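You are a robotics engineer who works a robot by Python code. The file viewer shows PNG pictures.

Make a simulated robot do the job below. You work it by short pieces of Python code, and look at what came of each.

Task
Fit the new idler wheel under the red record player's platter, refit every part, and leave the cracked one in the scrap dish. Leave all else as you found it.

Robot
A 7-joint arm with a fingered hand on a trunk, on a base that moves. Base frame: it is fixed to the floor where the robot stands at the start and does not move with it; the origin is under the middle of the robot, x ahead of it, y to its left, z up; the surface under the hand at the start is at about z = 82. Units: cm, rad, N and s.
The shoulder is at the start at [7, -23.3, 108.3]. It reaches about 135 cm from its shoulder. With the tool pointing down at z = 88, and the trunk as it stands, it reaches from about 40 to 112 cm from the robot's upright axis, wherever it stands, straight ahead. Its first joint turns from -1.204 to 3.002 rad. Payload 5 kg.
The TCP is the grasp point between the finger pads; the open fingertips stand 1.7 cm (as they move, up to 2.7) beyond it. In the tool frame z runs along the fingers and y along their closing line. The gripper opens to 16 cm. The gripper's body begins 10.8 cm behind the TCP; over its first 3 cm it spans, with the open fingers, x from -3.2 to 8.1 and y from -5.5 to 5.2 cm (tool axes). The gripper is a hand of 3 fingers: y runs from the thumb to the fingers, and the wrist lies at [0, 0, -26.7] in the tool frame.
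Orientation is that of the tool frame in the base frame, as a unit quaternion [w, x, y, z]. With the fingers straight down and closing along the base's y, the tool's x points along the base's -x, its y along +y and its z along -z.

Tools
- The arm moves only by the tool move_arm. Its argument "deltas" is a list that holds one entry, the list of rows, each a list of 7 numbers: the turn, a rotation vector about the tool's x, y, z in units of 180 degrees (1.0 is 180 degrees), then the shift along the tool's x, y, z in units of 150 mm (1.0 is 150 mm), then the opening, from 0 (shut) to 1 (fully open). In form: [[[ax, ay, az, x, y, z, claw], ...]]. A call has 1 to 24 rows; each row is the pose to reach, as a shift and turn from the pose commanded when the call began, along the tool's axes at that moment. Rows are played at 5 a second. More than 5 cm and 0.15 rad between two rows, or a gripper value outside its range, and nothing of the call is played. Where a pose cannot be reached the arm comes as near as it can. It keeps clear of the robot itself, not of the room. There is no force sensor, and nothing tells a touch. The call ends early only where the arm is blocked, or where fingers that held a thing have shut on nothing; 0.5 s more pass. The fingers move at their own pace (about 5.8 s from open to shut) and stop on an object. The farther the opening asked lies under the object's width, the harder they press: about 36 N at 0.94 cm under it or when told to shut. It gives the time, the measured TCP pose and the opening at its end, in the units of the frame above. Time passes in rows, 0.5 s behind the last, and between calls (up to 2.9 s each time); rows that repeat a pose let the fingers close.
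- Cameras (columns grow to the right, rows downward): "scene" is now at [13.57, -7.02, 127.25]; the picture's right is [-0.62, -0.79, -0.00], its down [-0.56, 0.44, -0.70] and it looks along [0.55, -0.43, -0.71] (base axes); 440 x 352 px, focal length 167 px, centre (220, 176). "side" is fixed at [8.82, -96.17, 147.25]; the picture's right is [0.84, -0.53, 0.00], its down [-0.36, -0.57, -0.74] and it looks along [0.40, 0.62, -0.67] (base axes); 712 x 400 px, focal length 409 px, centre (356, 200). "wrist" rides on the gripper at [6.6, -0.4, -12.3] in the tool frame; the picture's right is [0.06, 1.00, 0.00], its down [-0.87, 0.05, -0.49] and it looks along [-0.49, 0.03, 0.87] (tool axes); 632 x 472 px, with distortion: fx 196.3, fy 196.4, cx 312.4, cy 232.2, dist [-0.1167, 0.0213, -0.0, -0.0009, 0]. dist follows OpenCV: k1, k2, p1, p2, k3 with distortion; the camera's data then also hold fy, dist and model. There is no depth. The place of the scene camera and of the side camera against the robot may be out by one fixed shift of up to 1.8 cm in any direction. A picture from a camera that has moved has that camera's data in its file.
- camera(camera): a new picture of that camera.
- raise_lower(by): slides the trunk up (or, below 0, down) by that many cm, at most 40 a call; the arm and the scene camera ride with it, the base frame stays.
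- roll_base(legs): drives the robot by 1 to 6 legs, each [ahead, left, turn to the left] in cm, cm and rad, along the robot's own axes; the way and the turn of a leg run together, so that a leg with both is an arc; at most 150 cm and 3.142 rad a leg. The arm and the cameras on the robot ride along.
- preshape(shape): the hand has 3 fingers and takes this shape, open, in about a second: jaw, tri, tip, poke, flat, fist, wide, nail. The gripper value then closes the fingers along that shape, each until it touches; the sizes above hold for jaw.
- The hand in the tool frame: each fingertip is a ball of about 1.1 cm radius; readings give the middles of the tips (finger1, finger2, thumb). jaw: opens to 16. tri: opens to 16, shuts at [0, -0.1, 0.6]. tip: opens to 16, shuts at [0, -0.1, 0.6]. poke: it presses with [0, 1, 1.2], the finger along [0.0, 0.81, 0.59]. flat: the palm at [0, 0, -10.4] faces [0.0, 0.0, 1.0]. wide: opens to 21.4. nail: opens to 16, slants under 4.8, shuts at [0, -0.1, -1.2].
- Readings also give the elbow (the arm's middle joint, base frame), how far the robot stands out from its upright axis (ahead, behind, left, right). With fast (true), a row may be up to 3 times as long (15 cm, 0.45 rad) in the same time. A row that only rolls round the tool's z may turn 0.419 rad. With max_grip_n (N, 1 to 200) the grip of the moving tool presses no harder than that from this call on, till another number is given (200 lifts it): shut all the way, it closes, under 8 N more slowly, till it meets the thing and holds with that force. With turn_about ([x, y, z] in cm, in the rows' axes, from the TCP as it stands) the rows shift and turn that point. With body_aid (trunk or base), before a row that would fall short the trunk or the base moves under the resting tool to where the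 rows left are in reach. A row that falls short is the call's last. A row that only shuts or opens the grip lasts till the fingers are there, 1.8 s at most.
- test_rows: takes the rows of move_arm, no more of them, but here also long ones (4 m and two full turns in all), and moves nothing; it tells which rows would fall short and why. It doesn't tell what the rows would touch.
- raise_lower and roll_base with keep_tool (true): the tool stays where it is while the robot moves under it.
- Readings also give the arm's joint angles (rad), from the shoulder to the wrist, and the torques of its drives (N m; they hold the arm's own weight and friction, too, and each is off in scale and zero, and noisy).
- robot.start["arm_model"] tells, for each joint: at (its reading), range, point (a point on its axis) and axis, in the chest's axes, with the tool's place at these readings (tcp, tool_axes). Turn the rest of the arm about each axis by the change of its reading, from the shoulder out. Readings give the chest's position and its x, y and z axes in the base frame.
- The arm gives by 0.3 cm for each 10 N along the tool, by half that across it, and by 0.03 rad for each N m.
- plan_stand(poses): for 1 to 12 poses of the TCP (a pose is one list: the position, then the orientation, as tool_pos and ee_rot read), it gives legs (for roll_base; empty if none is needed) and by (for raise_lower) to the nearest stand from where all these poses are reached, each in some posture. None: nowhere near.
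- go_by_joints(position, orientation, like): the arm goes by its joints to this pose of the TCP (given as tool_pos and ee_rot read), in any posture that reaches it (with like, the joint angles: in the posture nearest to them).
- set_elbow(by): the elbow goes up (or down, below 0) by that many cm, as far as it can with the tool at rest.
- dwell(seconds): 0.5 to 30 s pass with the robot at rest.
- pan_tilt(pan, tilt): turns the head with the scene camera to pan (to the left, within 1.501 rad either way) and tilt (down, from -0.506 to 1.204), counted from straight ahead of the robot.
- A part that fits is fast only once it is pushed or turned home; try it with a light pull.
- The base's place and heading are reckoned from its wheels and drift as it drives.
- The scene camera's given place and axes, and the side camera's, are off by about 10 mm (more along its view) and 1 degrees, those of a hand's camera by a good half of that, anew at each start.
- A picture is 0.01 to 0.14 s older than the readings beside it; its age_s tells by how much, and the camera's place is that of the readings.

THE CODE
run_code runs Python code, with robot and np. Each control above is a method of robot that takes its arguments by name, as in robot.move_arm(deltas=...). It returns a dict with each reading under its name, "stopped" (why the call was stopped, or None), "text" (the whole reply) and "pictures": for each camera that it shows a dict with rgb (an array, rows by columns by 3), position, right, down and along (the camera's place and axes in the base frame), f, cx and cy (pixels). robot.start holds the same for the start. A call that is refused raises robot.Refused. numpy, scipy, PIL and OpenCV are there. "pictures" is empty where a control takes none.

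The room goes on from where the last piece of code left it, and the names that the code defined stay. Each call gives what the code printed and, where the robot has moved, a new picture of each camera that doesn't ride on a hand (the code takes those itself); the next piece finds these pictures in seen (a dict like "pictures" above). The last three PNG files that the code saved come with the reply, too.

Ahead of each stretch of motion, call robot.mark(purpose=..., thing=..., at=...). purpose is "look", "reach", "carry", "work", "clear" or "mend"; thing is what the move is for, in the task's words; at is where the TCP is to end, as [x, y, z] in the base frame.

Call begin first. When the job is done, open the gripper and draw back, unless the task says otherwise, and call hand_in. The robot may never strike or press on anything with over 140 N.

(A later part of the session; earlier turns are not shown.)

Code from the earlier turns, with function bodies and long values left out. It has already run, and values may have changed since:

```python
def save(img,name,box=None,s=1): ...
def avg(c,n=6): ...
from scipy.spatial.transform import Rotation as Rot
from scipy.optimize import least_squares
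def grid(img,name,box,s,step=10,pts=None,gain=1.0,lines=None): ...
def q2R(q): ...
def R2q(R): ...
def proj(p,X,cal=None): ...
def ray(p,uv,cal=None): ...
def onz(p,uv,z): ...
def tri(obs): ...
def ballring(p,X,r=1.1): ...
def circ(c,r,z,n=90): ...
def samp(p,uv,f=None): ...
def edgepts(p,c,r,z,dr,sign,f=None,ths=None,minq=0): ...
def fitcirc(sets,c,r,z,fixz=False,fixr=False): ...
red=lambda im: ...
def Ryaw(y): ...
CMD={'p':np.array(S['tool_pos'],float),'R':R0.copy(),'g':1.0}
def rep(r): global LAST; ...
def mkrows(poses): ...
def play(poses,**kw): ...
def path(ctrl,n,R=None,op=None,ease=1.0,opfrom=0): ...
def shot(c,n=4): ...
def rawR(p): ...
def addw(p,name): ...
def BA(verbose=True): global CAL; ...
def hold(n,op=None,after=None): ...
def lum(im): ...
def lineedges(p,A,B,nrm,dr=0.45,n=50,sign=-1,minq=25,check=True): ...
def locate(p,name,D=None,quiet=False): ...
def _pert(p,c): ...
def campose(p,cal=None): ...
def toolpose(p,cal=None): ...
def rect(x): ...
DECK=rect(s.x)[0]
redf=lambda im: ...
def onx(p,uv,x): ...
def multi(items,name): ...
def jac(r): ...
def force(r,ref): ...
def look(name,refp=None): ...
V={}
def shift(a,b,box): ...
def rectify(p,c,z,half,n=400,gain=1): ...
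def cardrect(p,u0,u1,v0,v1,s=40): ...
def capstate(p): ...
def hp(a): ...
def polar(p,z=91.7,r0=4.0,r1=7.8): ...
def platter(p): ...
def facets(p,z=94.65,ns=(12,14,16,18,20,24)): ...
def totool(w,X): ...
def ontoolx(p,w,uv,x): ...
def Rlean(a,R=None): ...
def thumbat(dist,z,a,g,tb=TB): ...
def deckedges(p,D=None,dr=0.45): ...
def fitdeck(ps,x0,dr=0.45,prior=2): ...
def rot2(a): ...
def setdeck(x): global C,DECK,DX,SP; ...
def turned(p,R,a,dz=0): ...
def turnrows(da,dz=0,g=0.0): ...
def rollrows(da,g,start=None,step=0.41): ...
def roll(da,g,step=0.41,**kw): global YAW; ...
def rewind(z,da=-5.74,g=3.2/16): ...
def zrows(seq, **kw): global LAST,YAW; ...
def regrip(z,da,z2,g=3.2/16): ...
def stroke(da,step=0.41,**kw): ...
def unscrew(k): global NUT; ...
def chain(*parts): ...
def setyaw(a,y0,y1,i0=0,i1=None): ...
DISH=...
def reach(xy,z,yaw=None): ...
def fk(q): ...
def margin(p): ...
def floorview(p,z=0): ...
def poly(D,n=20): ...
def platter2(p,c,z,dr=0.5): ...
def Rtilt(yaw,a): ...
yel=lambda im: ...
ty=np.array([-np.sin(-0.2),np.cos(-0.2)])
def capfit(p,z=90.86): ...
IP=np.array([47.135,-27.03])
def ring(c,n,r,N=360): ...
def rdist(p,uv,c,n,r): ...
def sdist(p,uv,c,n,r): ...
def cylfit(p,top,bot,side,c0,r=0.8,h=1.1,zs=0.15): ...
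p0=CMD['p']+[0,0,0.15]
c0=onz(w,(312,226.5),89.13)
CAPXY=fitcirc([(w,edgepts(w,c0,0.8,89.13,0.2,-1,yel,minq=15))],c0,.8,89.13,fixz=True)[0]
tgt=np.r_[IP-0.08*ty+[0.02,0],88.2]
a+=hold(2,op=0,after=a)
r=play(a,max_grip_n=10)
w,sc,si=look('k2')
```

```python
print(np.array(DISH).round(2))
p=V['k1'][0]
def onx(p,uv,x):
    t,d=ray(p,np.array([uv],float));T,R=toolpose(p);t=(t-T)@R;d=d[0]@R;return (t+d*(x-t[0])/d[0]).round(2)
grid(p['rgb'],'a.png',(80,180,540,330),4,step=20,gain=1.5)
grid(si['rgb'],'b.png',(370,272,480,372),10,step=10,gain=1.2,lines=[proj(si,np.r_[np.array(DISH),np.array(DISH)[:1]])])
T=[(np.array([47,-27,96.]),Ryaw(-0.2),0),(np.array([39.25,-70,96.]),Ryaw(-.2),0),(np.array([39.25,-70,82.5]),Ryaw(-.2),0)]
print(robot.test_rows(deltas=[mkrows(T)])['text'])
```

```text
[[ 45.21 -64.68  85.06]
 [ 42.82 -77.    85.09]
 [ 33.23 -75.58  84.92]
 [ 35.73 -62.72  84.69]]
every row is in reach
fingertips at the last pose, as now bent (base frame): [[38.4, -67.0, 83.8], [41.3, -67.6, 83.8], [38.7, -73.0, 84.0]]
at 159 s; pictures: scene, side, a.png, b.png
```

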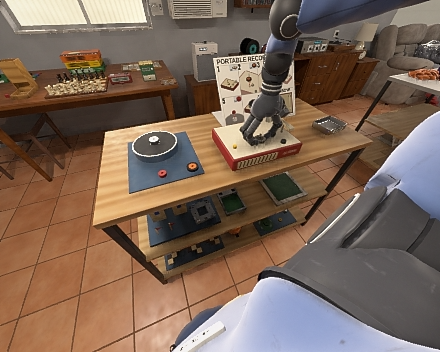

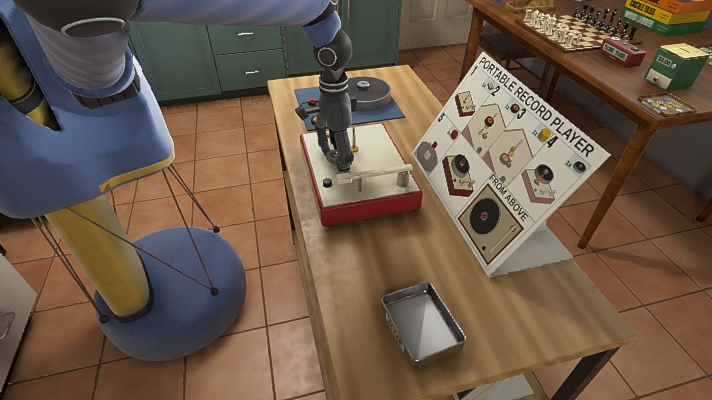

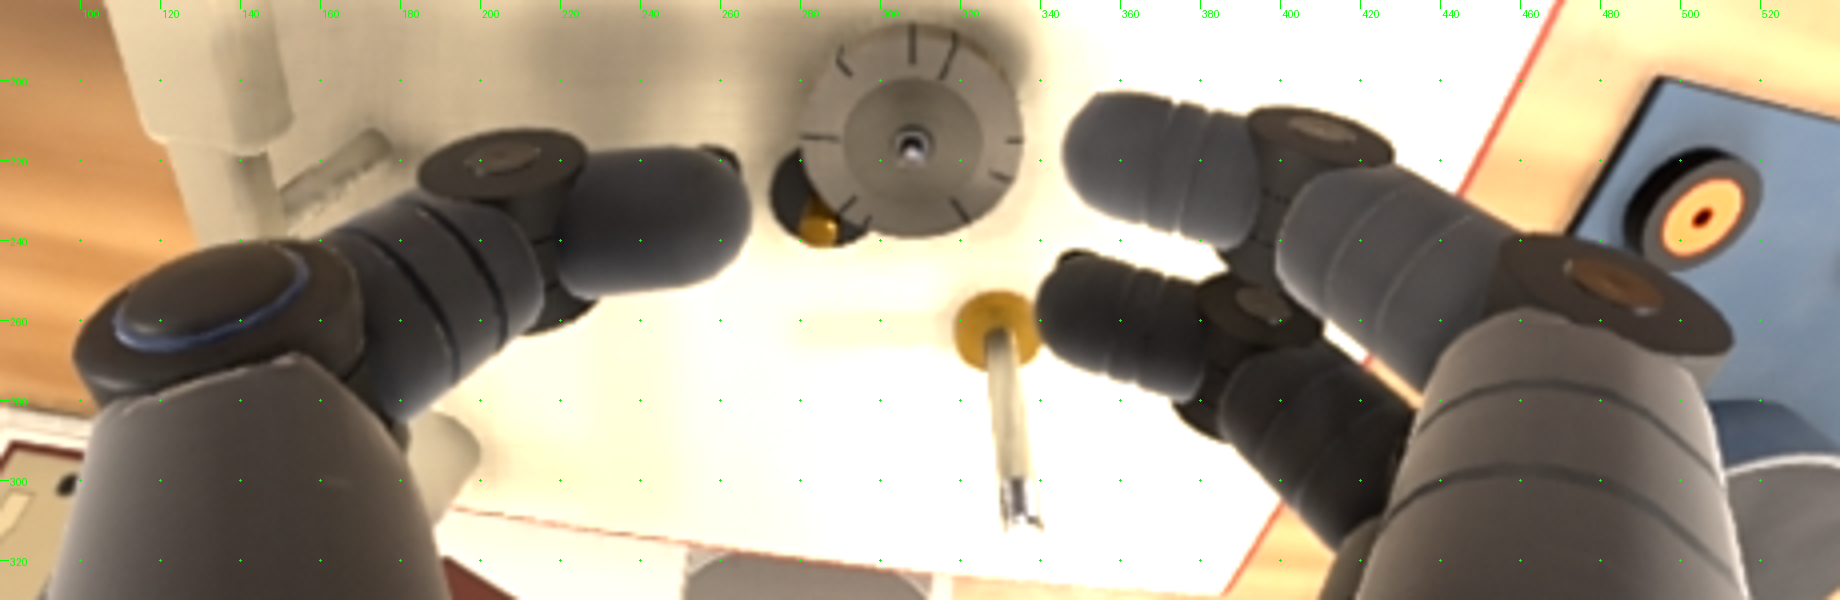

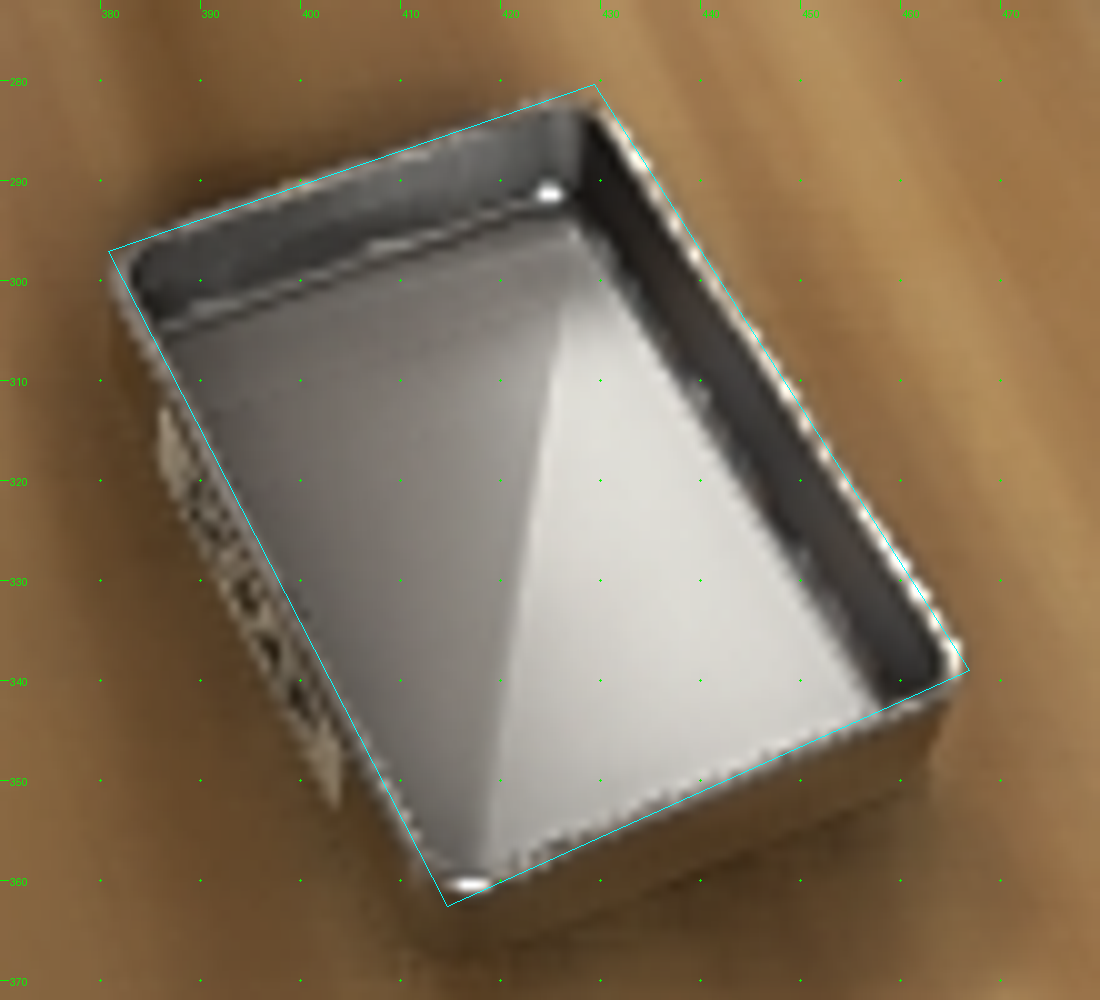

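```python
for x in (1.1,1.3):
    print('thumb DIP',onx(p,(205.5,220.5),x),onx(p,(184.5,224),x),onx(p,(207,212),x),'PIP',onx(p,(134,260),x+.3),onx(p,(98,269),x+.3))
    print('finger DIP',onx(p,(410,214),1.52+x-.1),onx(p,(428.5,218.5),1.52+x-.1),onx(p,(396,257.5),-1.52+x-.1),'PIP',onx(p,(484,253.5),1.52+x),onx(p,(513,264),1.52+x))
robot.mark(purpose="carry",thing="cracked idler wheel",at=[39.25,-70,83.2])
p0=CMD['p'].copy()
a=path([p0+[0,0,2.8]],4,ease=0.3)
r=play(a)
w,sc,si=look('k3')
multi([(w['rgb'],(235,175,385,285),7,dict(step=10,gain=1.4)),(sc['rgb'],(235,115,280,155),16,dict(step=0,gain=1.2))],'a.png')
```

```text
thumb DIP [ 1.1  -6.06 -2.08] [ 1.1  -7.07 -2.67] [ 1.1  -6.56 -0.89] PIP [ 1.4  -7.03 -6.51] [ 1.4  -8.05 -7.24]
finger DIP [ 2.52  5.81 -2.4 ] [ 2.52  6.73 -2.83] [-0.52  5.85 -2.4 ] PIP [ 2.62  7.46 -6.24] [ 2.62  8.32 -6.9 ]
thumb DIP [ 1.3  -5.84 -2.46] [ 1.3  -6.81 -3.03] [ 1.3  -6.31 -1.31] PIP [ 1.6  -6.76 -6.73] [ 1.6  -7.74 -7.43]
finger DIP [ 2.72  5.53 -2.89] [ 2.72  6.4  -3.3 ] [-0.32  5.68 -2.68] PIP [ 2.82  7.08 -6.55] [ 2.82  7.9  -7.18]
t 160.7 stopped None pos [47.22, -27.03, 90.93] err [ 0.08  0.08 -0.07] rot err [-0.0057  0.0026  0.0017] open 3.54 tips [[1.48, 2.78, -1.17], [-1.5, 2.75, -1.14], [0.01, -3.09, -1.28]]
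  q [0.082, 2.138, -0.052, 2.278, -1.197, 0.449, 0.956] tau [15.78, 38.01, 16.01, -6.89, 0.16, -0.09, 0.02] chest [0.19, 26.35, 108.25]
k3 d [ 0.0293  0.1796 -0.1244  0.0006  0.0005  0.0014] [50, 11, 0, 22] rms px 0.09 tool [ 47.17 -27.07  90.93] read [ 47.22 -27.03  90.93] cmd [ 47.14 -27.11  91.  ]
tips [[46.27, -24.07, 92.13], [49.18, -24.69, 92.1], [46.55, -30.12, 92.17]] force [-0.9  0.4 -0.3]
at 161 s; pictures: scene, side, a.png
```

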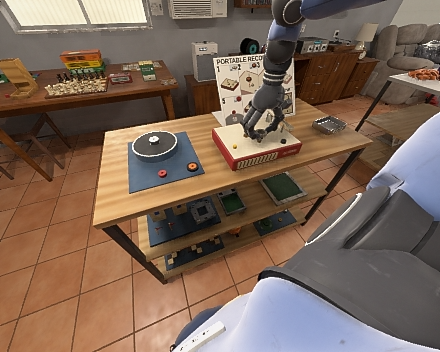

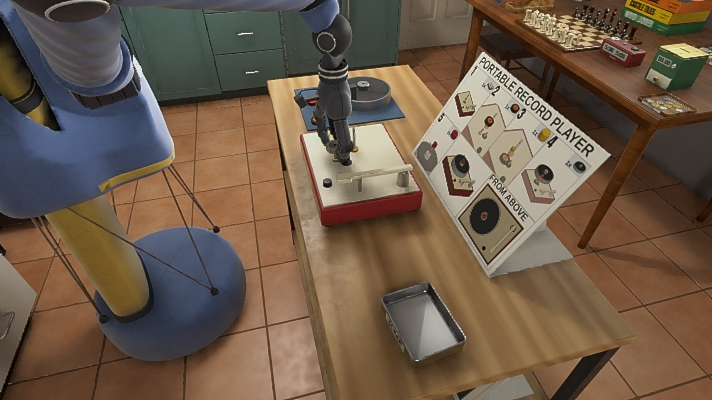

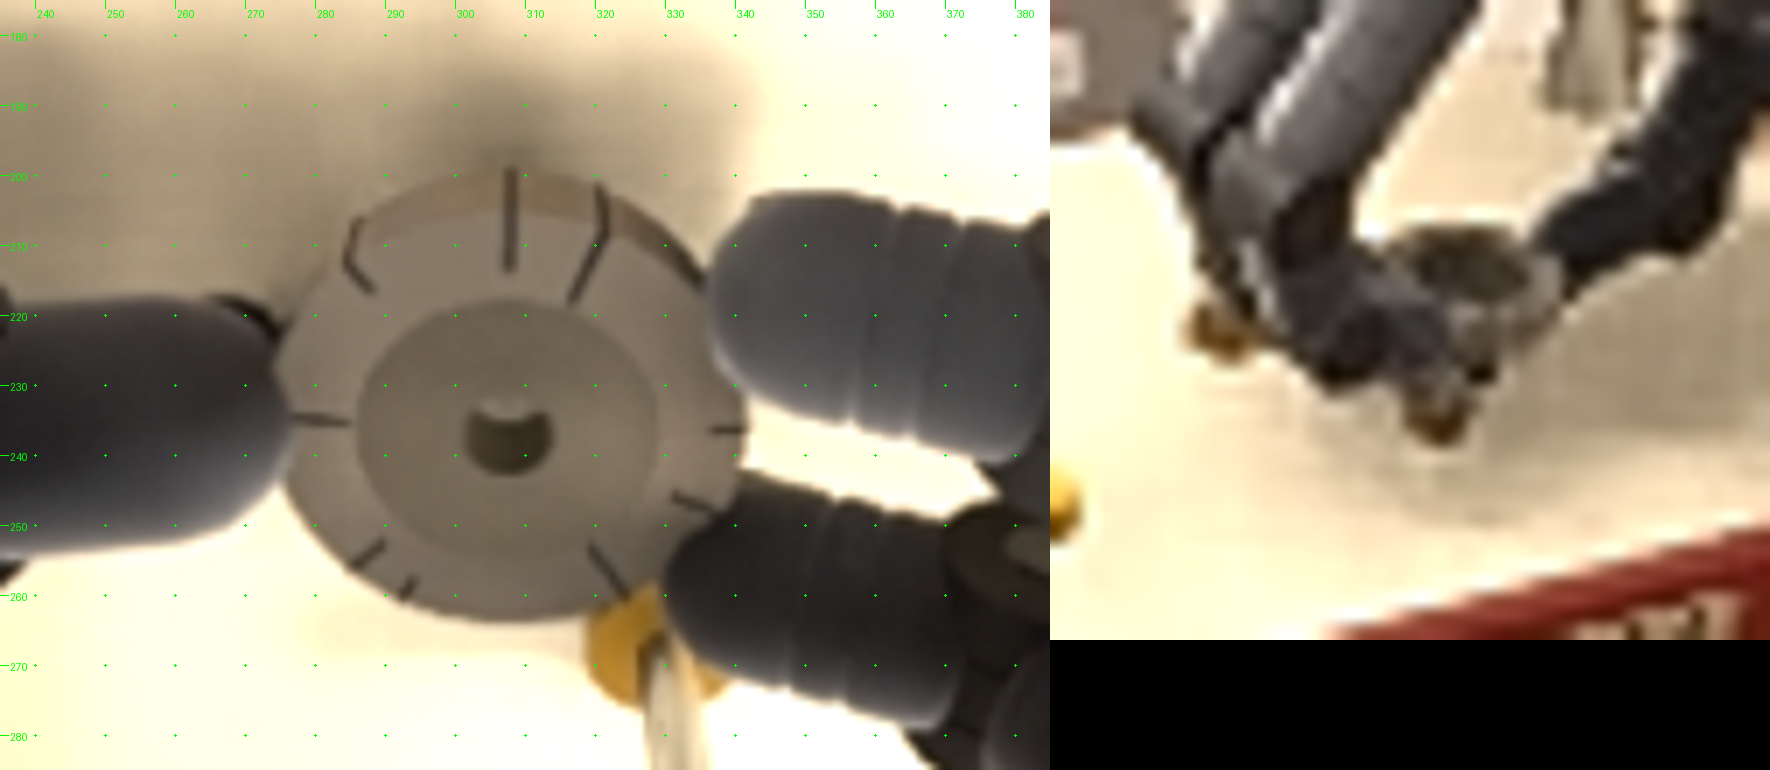

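```python
a=path([(46.8,-27.5,101),(40,-62,105),(39.15,-70.6,97),(39.15,-70.6,87)],19,R=Rtilt(-0.19,-0.15),ease=0.8)
print(np.array([x[0] for x in a]).round(1).tolist())
r=play(a);ref=[r]
w=shot('wrist');si=shot('side',8);sc=shot('scene',8);V['k4']=(w,sc,si)
D5=np.r_[np.array(DISH),np.array(DISH)[:1]]
grid(w['rgb'],'a.png',(160,110,480,320),5,step=10,gain=1.2,lines=[proj(w,D5)])
multi([(si['rgb'],(320,120,370,172),16,dict(step=5)),(si['rgb'],(360,240,490,380),6,dict(step=0))],'b.png')
```

```text
[[47.1, -27.3, 91.9], [46.9, -27.9, 93.3], [46.6, -29.3, 94.9], [46.2, -31.5, 96.3], [45.6, -34.2, 97.6], [45.0, -37.4, 98.6], [44.3, -40.9, 99.4], [43.6, -44.6, 99.9], [42.9, -48.5, 100.2], [42.1, -52.5, 100.1], [41.4, -56.3, 99.7], [40.8, -60.0, 98.9], [40.2, -63.4, 97.6], [39.8, -66.3, 95.9], [39.4, -68.5, 93.8], [39.3, -69.8, 91.5], [39.2, -70.4, 89.5], [39.2, -70.6, 87.9], [39.2, -70.6, 87.0]]
t 165.6 stopped None pos [39.29, -70.66, 87.31] err [ 0.14 -0.06  0.31] rot err [-0.0051 -0.0019 -0.0027] open 3.54 tips [[1.48, 2.78, -1.17], [-1.5, 2.75, -1.14], [0.01, -3.09, -1.28]]
  q [0.201, 2.159, -0.705, 1.627, -1.089, 0.389, 0.115] tau [9.82, 52.98, 16.81, -9.07, 0.21, -0.33, -0.09] chest [0.13, 26.09, 108.28]
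at 166 s; pictures: scene, side, a.png, b.png
```

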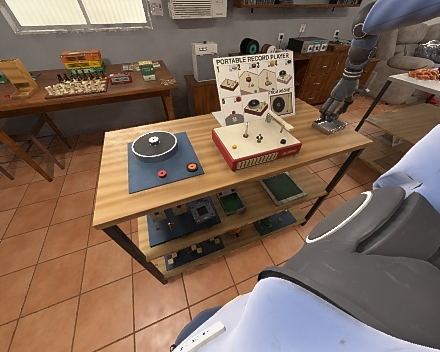

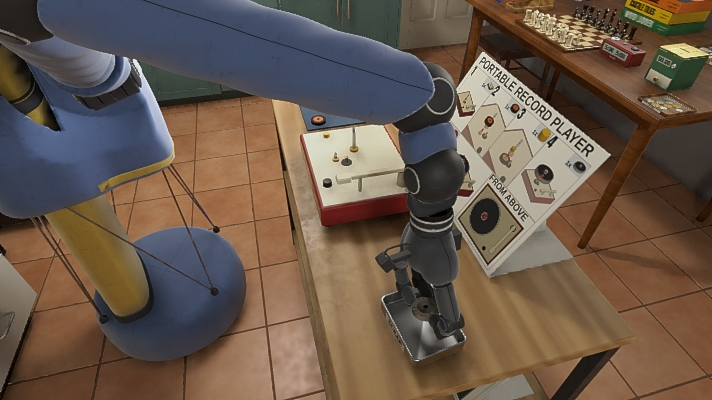

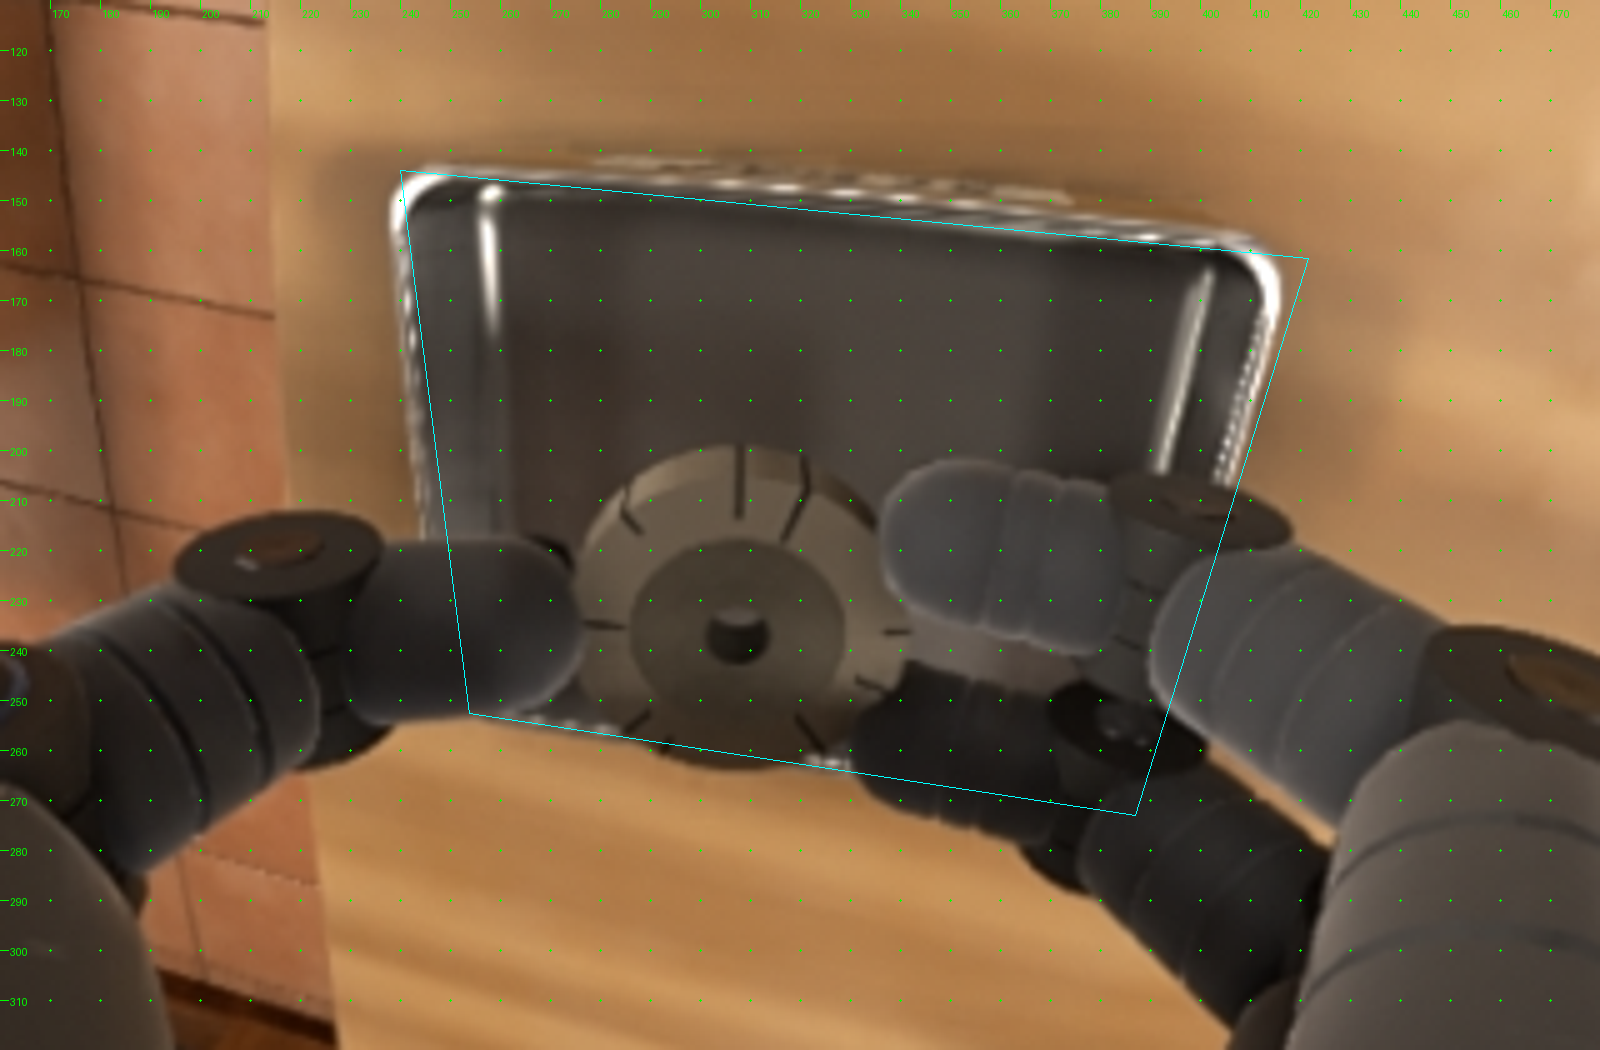

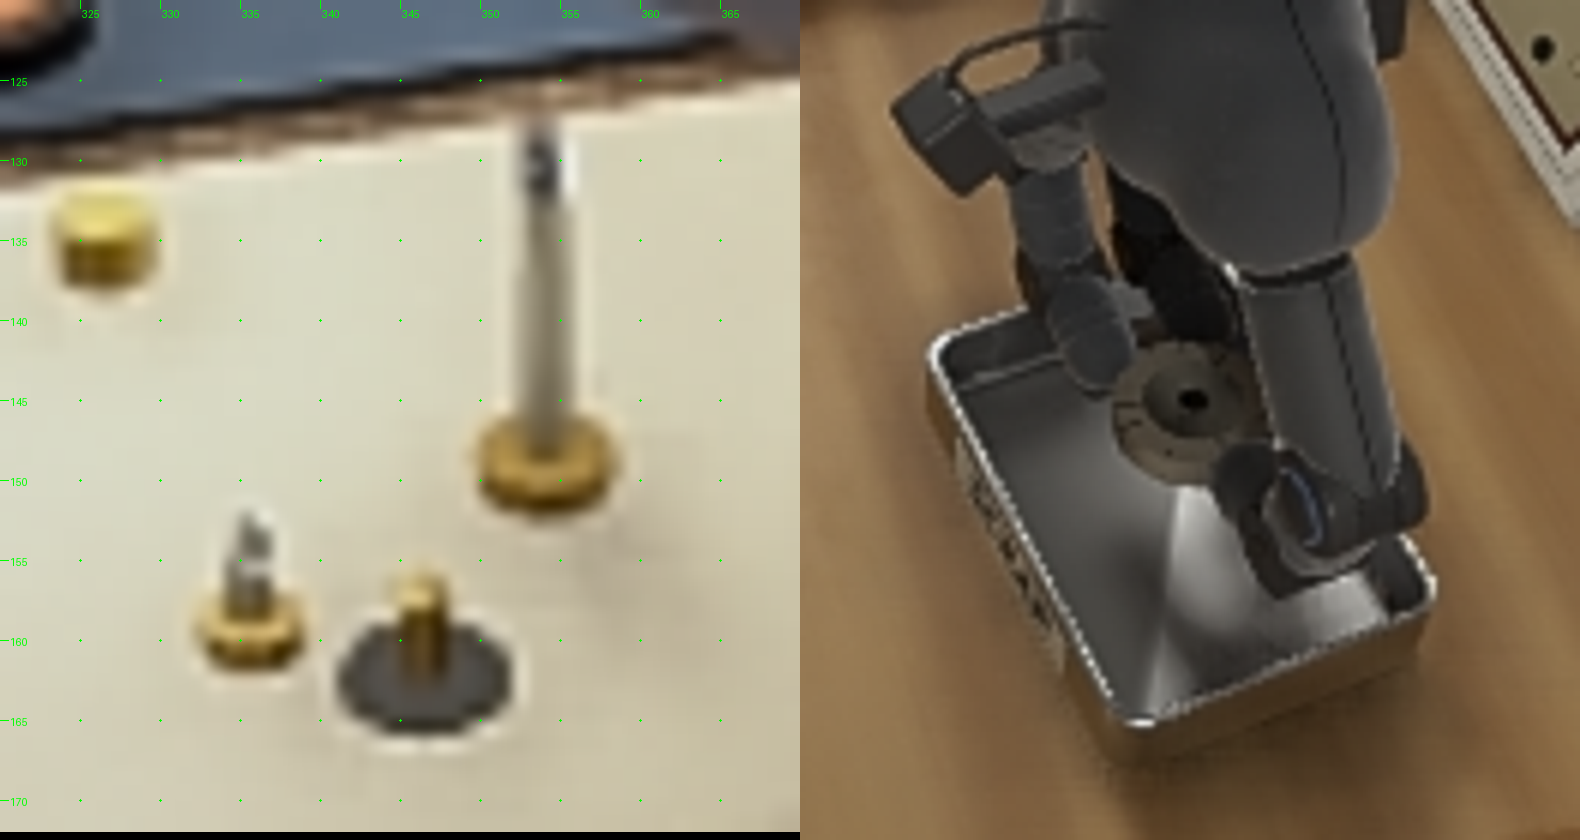

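```python
def line2(p1,a,p2,b):
    t1,d1=ray(p1,np.array(a,float));t2,d2=ray(p2,np.array(b,float));n=np.cross(d2[0],d2[1])
    return t1+d1*(((t2-t1)@n)/(d1@n))[:,None]
T,R=toolpose(w);print(T.round(2))
v=np.array([np.sin(0.19),np.cos(0.19),0])
for a,b in [([(413.5,173),(404.5,206)],[(385,296),(425,282.3)]),([(240.3,158),(244.3,215)],[(420,360),(462,340.7)]),([(260,145.3),(400,158)],[(383,302),(412,356)]),([(400,168),(392.3,203)],[(388,304),(423,292)])]:
    L=line2(w,a,si,b);print(L.round(2).tolist(),((L-T)@v).round(2))
X=tri([(w,(307.6,237)),(si,(425.4,306.5))]);print(X,totool(w,X))
for name,q in dict(fd=[0,5.55,-2.4],td=[0,-5.55,-2.4],fp=[0,7.2,-6.3],ft=[0,3.1,-1.17]).items():
    d=R@np.array(q);print(name,(d@v).round(2),d[2].round(2))
```

```text
[ 39.18 -70.89  87.19]
[[36.23, -63.56, 85.8], [38.53, -63.97, 85.79]] [6.64 6.67]
[[34.2, -75.75, 85.09], [38.7, -76.52, 85.52]] [-5.71 -5.62]
[[33.52, -73.85, 85.3], [35.4, -64.21, 84.66]] [-3.98  5.84]
[[36.33, -63.9, 83.47], [39.24, -64.3, 83.22]] [6.33 6.49]
[ 38.97559663 -70.4123339   89.02755049] [ 0.28592828  0.1335505  -1.88101139]
fd 5.86 1.5
td -5.1 3.24
fp 8.1 5.09
ft 3.25 0.67
at 166 s; pictures: none, as the robot has not moved
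```

```python
def segd(P,A,B):
    t=np.clip((P-A)@(B-A)/((B-A)@(B-A)),0,1);return np.linalg.norm(P-A-t*(B-A))
F=np.array([[3.1,1.17],[5.5,2.4],[7.2,6.3]]);Th=np.array([[-3.3,1.25],[-5.6,2.35],[-6.7,6.6]])
rims=[np.array([6.75,85.3-0.15]),np.array([-5.75,85.3-0.15])]
for ph in (0,0.1,0.15,0.25,0.35):
    M=np.array([[np.cos(ph),np.sin(ph)],[-np.sin(ph),np.cos(ph)]]);best=None
    for s in np.arange(-3,2,0.05):
        for z in np.arange(86,82,-0.05):
            f=F@M.T+[s,z];t=Th@M.T+[s,z]
            c=min([segd(P,X[i],X[i+1])-1.15-0.15 for P in rims for X in (f,t) for i in (0,1)]+[f[0,1]-1.1-82.6])
            if c<0.1: break
        if best is None or z<best[1]: best=(s,z)
    print(ph,np.round(best,2),'low edge',round(best[1]+(M@[2.3,0.45])[1],2))
```

```text
0 [ 0.6  83.95] low edge 84.4
0.1 [-0.3 83.8] low edge 84.02
0.15 [-0.65 83.7 ] low edge 83.8
0.25 [-1.35 83.65] low edge 83.52
0.35 [-2.1 83.8] low edge 83.43
at 166 s; pictures: none, as the robot has not moved
```

```python
tgt=CMD['p']-1.35*v;tgt[2]=83.55
a=path([np.r_[tgt[:2],85.5],tgt],5,R=Rtilt(-0.19,-0.25))
a+=hold(1,after=a)+hold(1,op=4.3,after=a)
r=play(a)
print(force(r,ref))
w=shot('wrist');si=shot('side');V['k5']=(w,si)
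multi([(w['rgb'],(160,110,480,320),3.2,dict(step=0,gain=1.3)),(si['rgb'],(360,250,490,380),5,dict(step=0,lines=[proj(si,D5)]))],'b.png')
```

```text
t 168.0 stopped None pos [38.88, -71.95, 83.93] err [-0.02 -0.02  0.38] rot err [-0.006  -0.001   0.0004] open 4.1 tips [[1.58, 3.15, -1.15], [-1.53, 3.15, -1.12], [0.0, -3.48, -1.32]]
  q [0.182, 2.135, -0.724, 1.665, -1.052, 0.248, 0.155] tau [11.6, 52.63, 15.91, -7.71, 0.02, -0.6, 0.05] chest [0.13, 26.09, 108.28]
[-0.5 -0.8 -1.2]
at 168 s; pictures: scene, side, b.png
```

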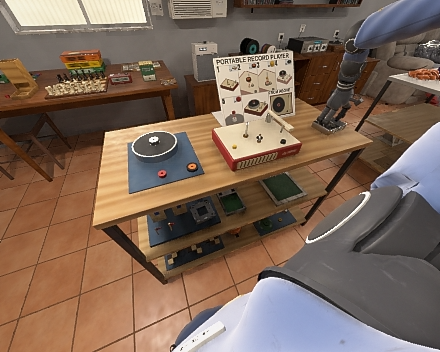

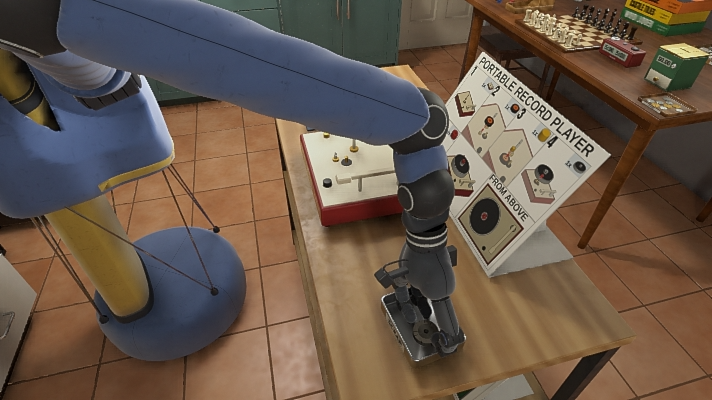

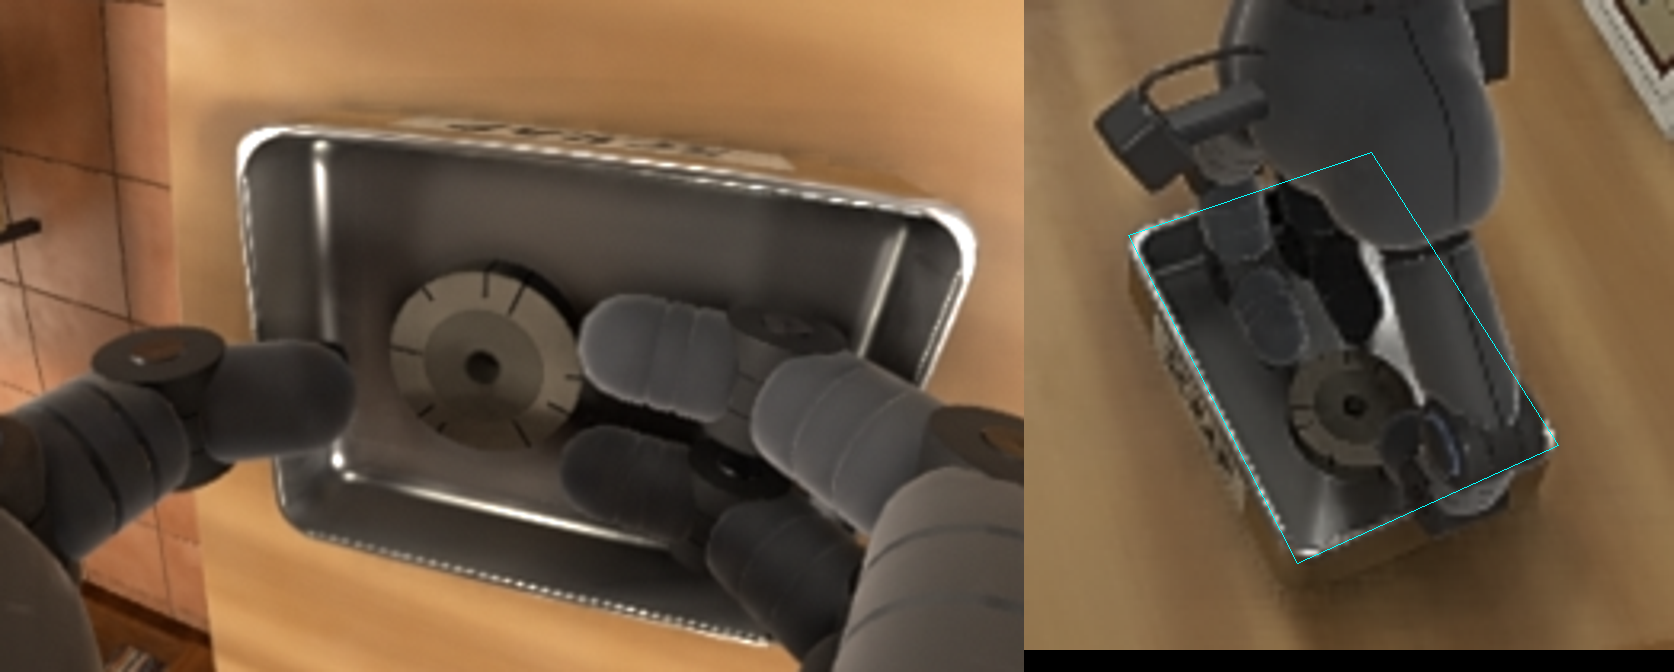

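```python
def trap(ctrl,n,ramp=3,R=None,op=None,opfrom=0,rfrom=0):
    N=400;fine=path(ctrl,N,ease=0);P=np.array([CMD['p']]+[f[0] for f in fine])
    vv=np.array([min(1,(i+.7)/ramp,(n-i-.3)/ramp) for i in range(n)]);s=np.cumsum(vv)/vv.sum()
    R=CMD['R'] if R is None else R; rv=Rot.from_matrix(R@CMD['R'].T).as_rotvec();g=CMD['g'] if op is None else op/16
    return [(np.array([np.interp(a*N,np.arange(N+1),P[:,j]) for j in range(3)]),Rot.from_rotvec(rv*a).as_matrix()@CMD['R'],g if i>=opfrom else CMD['g']) for i,a in enumerate(s)]
robot.mark(purpose="reach",thing="new idler wheel",at=[55.9,-1.55,82.6])
a=trap([(38.9,-71.5,102),(43,-52,103),(55.85,-4,106),(55.85,-1.5,98),(55.85,-1.5,85.8)],24,R=Rtilt(-0.2,0.02),op=4.8,opfrom=4)
P=np.array([x[0] for x in a]);print(P.round(1).tolist(),np.linalg.norm(np.diff(P,axis=0),axis=1).max())
assert all(p[2]>96.5 for p in P if -45<p[1]<-18)
r=play(a);ref=[r]
w=shot('wrist');si=shot('side');sc=shot('scene');V['n1']=(w,sc,si)
NW=np.array([55.91,-1.5])
org=lambda im: im[...,0]-im[...,2]
e=edgepts(w,NW,1.4,83.75,0.45,-1,org,minq=20);print(fitcirc([(w,e)],NW,1.39,83.72,fixz=True),fitcirc([(w,e)],NW,1.39,83.72,fixr=True),toolpose(w)[0].round(2))
grid(w['rgb'],'a.png',(160,110,480,320),4,step=0,gain=1.2,pts=e)
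```

```text
[[38.9, -71.9, 84.5], [39.0, -71.6, 86.9], [39.2, -70.3, 90.4], [39.8, -67.7, 93.6], [40.6, -64.3, 96.0], [41.4, -60.6, 97.7], [42.4, -56.8, 99.0], [43.3, -52.8, 100.0], [44.3, -48.8, 100.7], [45.3, -44.8, 101.2], [46.3, -40.7, 101.6], [47.3, -36.7, 101.8], [48.3, -32.6, 101.9], [49.3, -28.5, 101.8], [50.3, -24.5, 101.6], [51.3, -20.4, 101.2], [52.3, -16.4, 100.5], [53.3, -12.5, 99.6], [54.2, -8.6, 98.2], [55.1, -5.2, 96.0], [55.6, -2.6, 92.8], [55.8, -1.7, 89.1], [55.8, -1.5, 86.8], [55.8, -1.5, 85.8]] 4.185493745931646
t 173.3 stopped None pos [55.91, -1.51, 85.83] err [ 0.06 -0.01  0.03] rot err [-0.0039  0.0004  0.0017] open 4.86 tips [[1.46, 3.51, -1.08], [-1.49, 3.45, -1.05], [0.0, -3.65, -1.37]]
  q [-0.625, 2.36, 0.672, 2.335, -1.031, 0.347, 1.557] tau [34.09, 17.81, 15.58, -6.5, 0.35, -0.17, 0.12] chest [0.34, 26.39, 108.37]
(array([55.794, -1.655,  1.412, 83.72 ]), 0.044) (array([55.693, -1.635,  1.39 , 83.947]), 0.044) [55.86 -1.64 85.74]
at 173 s; pictures: scene, side, a.png
```

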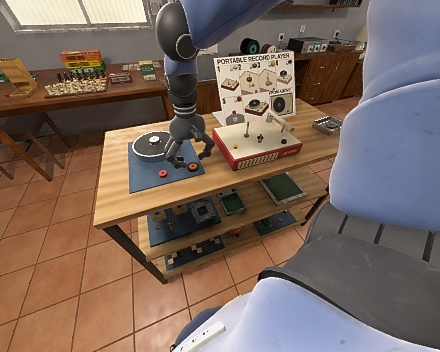

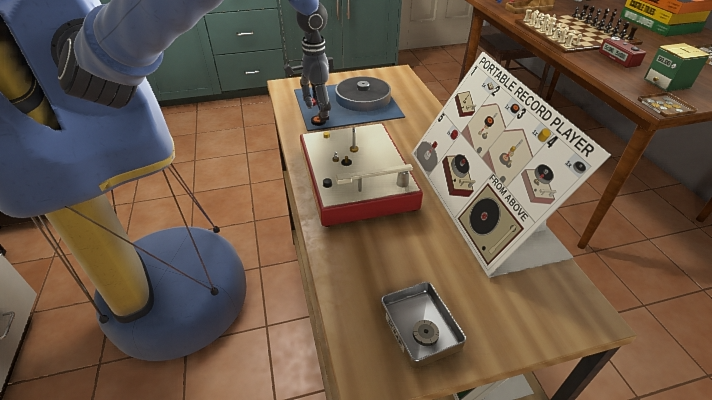

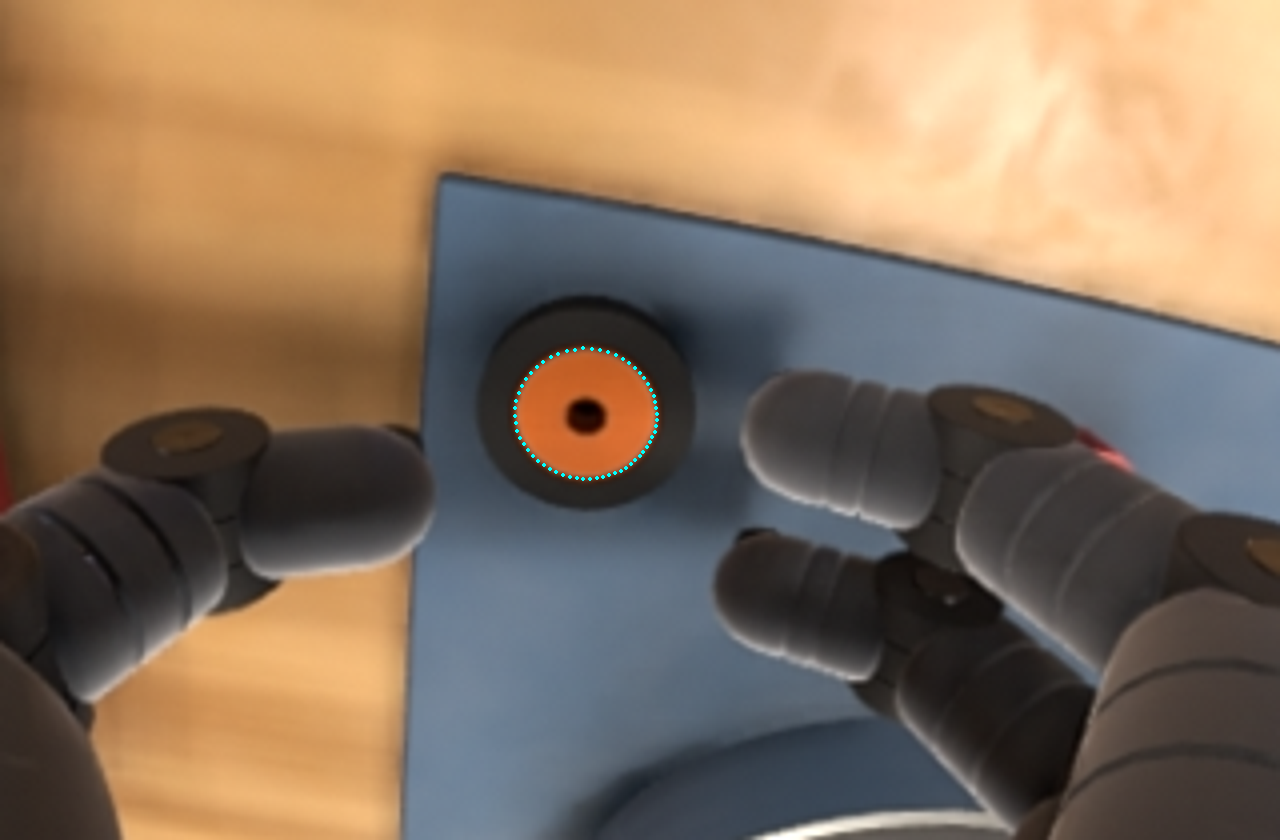

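```python
a=path([(55.69,-1.58,84.5),(55.69,-1.58,82.6)],4,R=Rtilt(-0.2,0.025)); a+=hold(1,after=a); a+=hold(2,op=0,after=a)
r=play(a,max_grip_n=8)
w=shot('wrist');si=shot('side');sc=shot('scene');V['n2']=(w,sc,si);print(force(r,ref))
def wheelfit(p,c,z,dr=0.4):
    for it in range(2):
        uv=edgepts(p,c,1.4,z,dr,-1,org,minq=20,ths=np.linspace(0,6.283,120,endpoint=False))
        x=fitcirc([(p,uv)],c,1.39,z,fixr=True)[0];c=x[:2];z=x[3];dr=0.25
    def nn(x): n=np.array([x[3],x[4],1.]);return n/np.linalg.norm(n)
    s=least_squares(lambda x:rdist(p,uv,x[:3],nn(x),1.39),[c[0],c[1],z,0,0],loss='cauchy',f_scale=0.02)
    print('wheel',x,s.x.round(3),np.median(abs(s.fun)).round(4),'tool',totool(p,s.x[:3]).round(2),'px',proj(p,s.x[:3]).round(2),'TCP',toolpose(p)[0].round(2));return s.x
wheelfit(V['n1'][0],(55.72,-1.64),83.9)
wheelfit(w,(55.72,-1.64),83.9)
multi([(w['rgb'],(235,175,385,285),7,dict(step=10,gain=1.4)),(sc['rgb'],(165,140,220,185),14,dict(step=0,gain=1.2))],'a.png')
```

```text
t 175.9 stopped None pos [55.73, -1.68, 82.57] err [ 0.04 -0.1  -0.03] rot err [-0.0034 -0.0052  0.0016] open 3.48 tips [[1.48, 2.71, -1.22], [-1.53, 2.65, -1.27], [0.0, -2.97, -1.22]]
  q [-0.674, 2.354, 0.649, 2.344, -1.002, 0.279, 1.555] tau [35.08, 17.79, 14.86, -5.09, 0.28, -0.29, 0.04] chest [0.35, 26.38, 108.37]
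[-0.  -0.2 -1.9]
wheel [55.694 -1.634  1.39  83.942] [55.701 -1.635 83.926 -0.004  0.004] 0.0029 tool [ 0.16 -0.05  1.81] px [306.51 214.09] TCP [55.86 -1.64 85.74]
wheel [55.575 -1.647  1.39  83.981] [55.589 -1.65  83.956 -0.009 -0.007] 0.0032 tool [ 0.1   0.07 -1.38] px [306.68 235.45] TCP [55.68 -1.71 82.57]
at 176 s; pictures: scene, side, a.png
```

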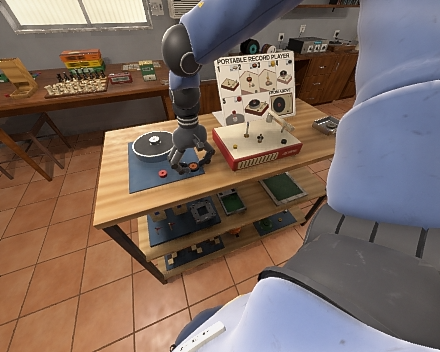

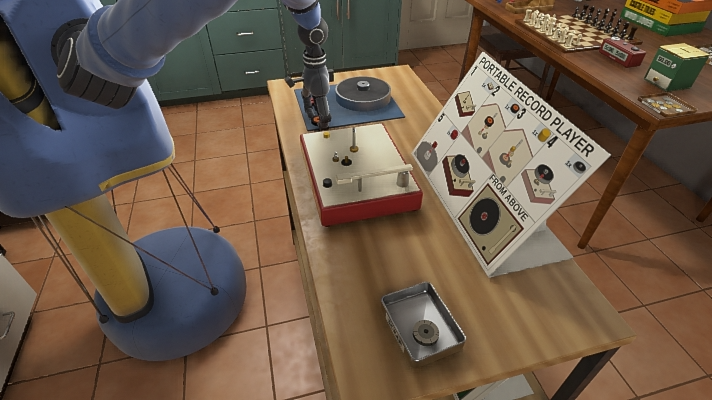

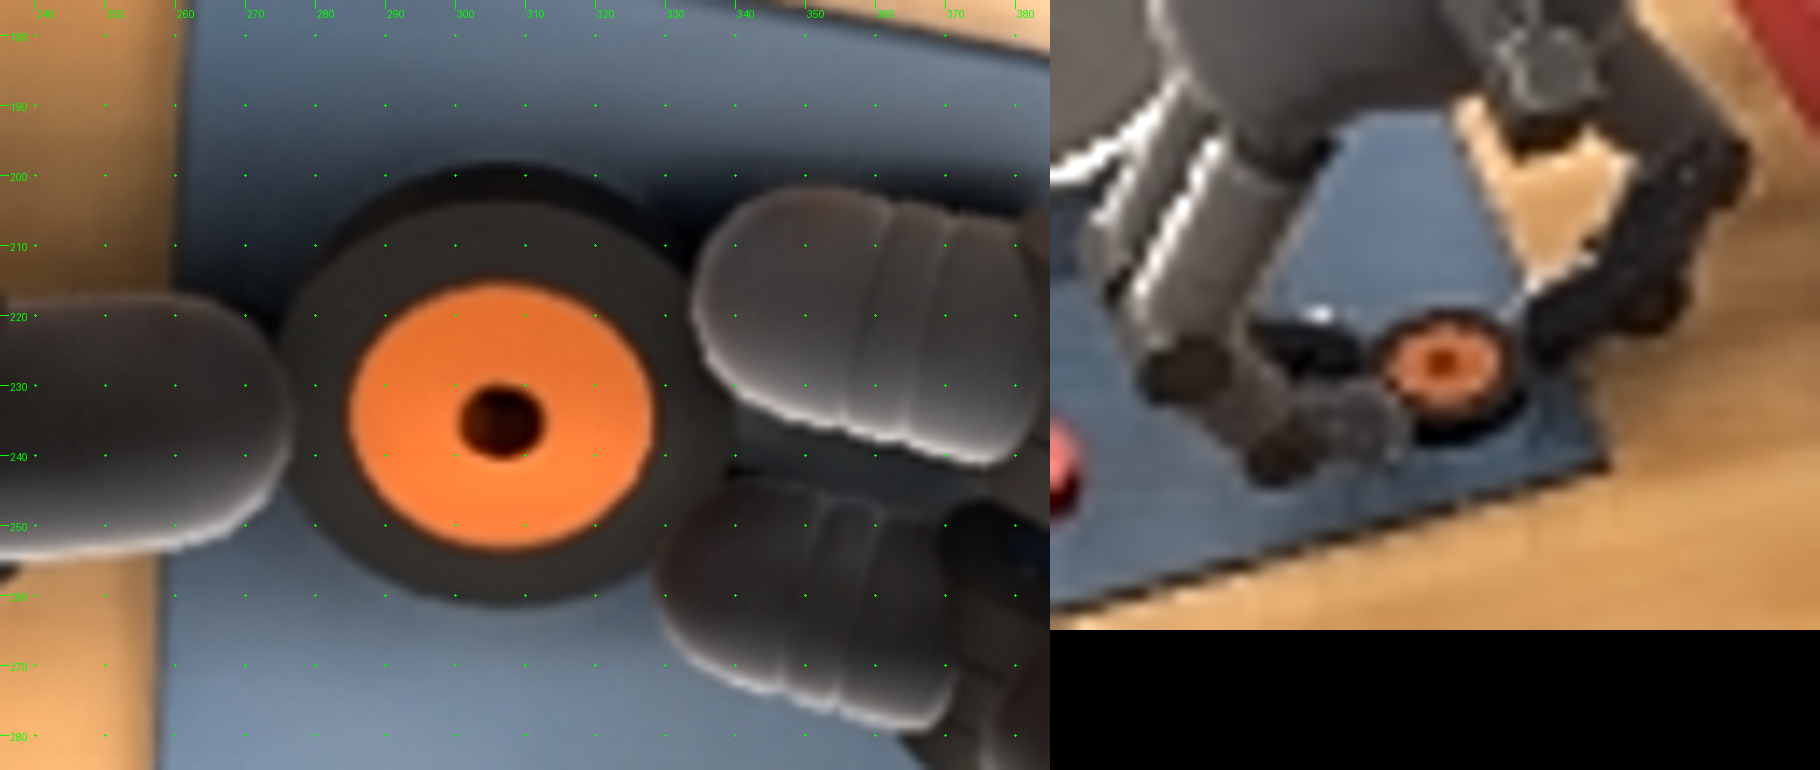

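```python
robot.mark(purpose="carry",thing="new idler wheel",at=[47.2,-27.13,88.4])
a=trap([(55.69,-1.58,96),(47.2,-21,99),(47.19,-27.14,96),(47.19,-27.14,90.9)],16,ramp=4)
P=np.array([x[0] for x in a]);print(P.round(1).tolist(),np.linalg.norm(np.diff(P,axis=0),axis=1).max())
r=play(a);ref=[r]
w,sc,si=look('n3')
x=wheelfit(w,IP,92.2)
multi([(w['rgb'],(235,175,385,285),7,dict(step=10,gain=1.4)),(sc['rgb'],(235,115,280,155),16,dict(step=0,gain=1.2))],'a.png')
# post position from the two earlier close views
for n,uv in (('k1',(307.8,215.9)),('k2',(307.6,237.6))):
    print(n,onz(V[n][0],uv,89.7).round(3))
```

```text
[[55.7, -1.6, 83.1], [55.6, -1.7, 84.4], [55.4, -2.2, 86.3], [54.9, -3.3, 88.7], [54.2, -5.1, 90.9], [53.3, -7.3, 92.6], [52.4, -9.7, 94.0], [51.4, -12.3, 95.0], [50.5, -15.0, 95.7], [49.5, -17.8, 96.0], [48.7, -20.6, 96.0], [47.9, -23.3, 95.5], [47.4, -25.7, 94.2], [47.2, -26.8, 92.6], [47.2, -27.1, 91.4], [47.2, -27.1, 90.9]] 2.9353006716074126
t 179.5 stopped None pos [47.26, -27.24, 90.91] err [ 0.07 -0.1   0.01] rot err [-0.0014 -0.0054 -0.0004] open 3.38 tips [[1.48, 2.71, -1.22], [-1.53, 2.65, -1.27], [0.0, -2.97, -1.22]]
  q [0.091, 2.112, -0.047, 2.278, -1.218, 0.443, 0.949] tau [16.06, 38.97, 16.56, -6.08, 0.33, -0.22, 0.04] chest [0.04, 26.16, 108.43]
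n3 d [ 0.0897  0.0845 -0.0804  0.0004 -0.      0.0027] [50, 11, 0, 22] rms px 0.07 tool [ 47.17 -27.11  90.83] read [ 47.26 -27.24  90.91] cmd [ 47.19 -27.14  90.9 ]
tips [[46.24, -24.2, 92.11], [49.18, -24.84, 92.16], [46.59, -30.05, 91.98]] force [0. 0. 0.]
wheel [ 47.083 -27.055   1.39   92.185] [ 47.077 -27.056  92.196   0.002  -0.012] 0.0032 tool [ 0.1   0.07 -1.36] px [306.69 235.23] TCP [ 47.17 -27.11  90.83]
k1 [ 47.115 -27.024  89.7  ]
k2 [ 47.178 -26.982  89.7  ]
at 180 s; pictures: scene, side, a.png
```

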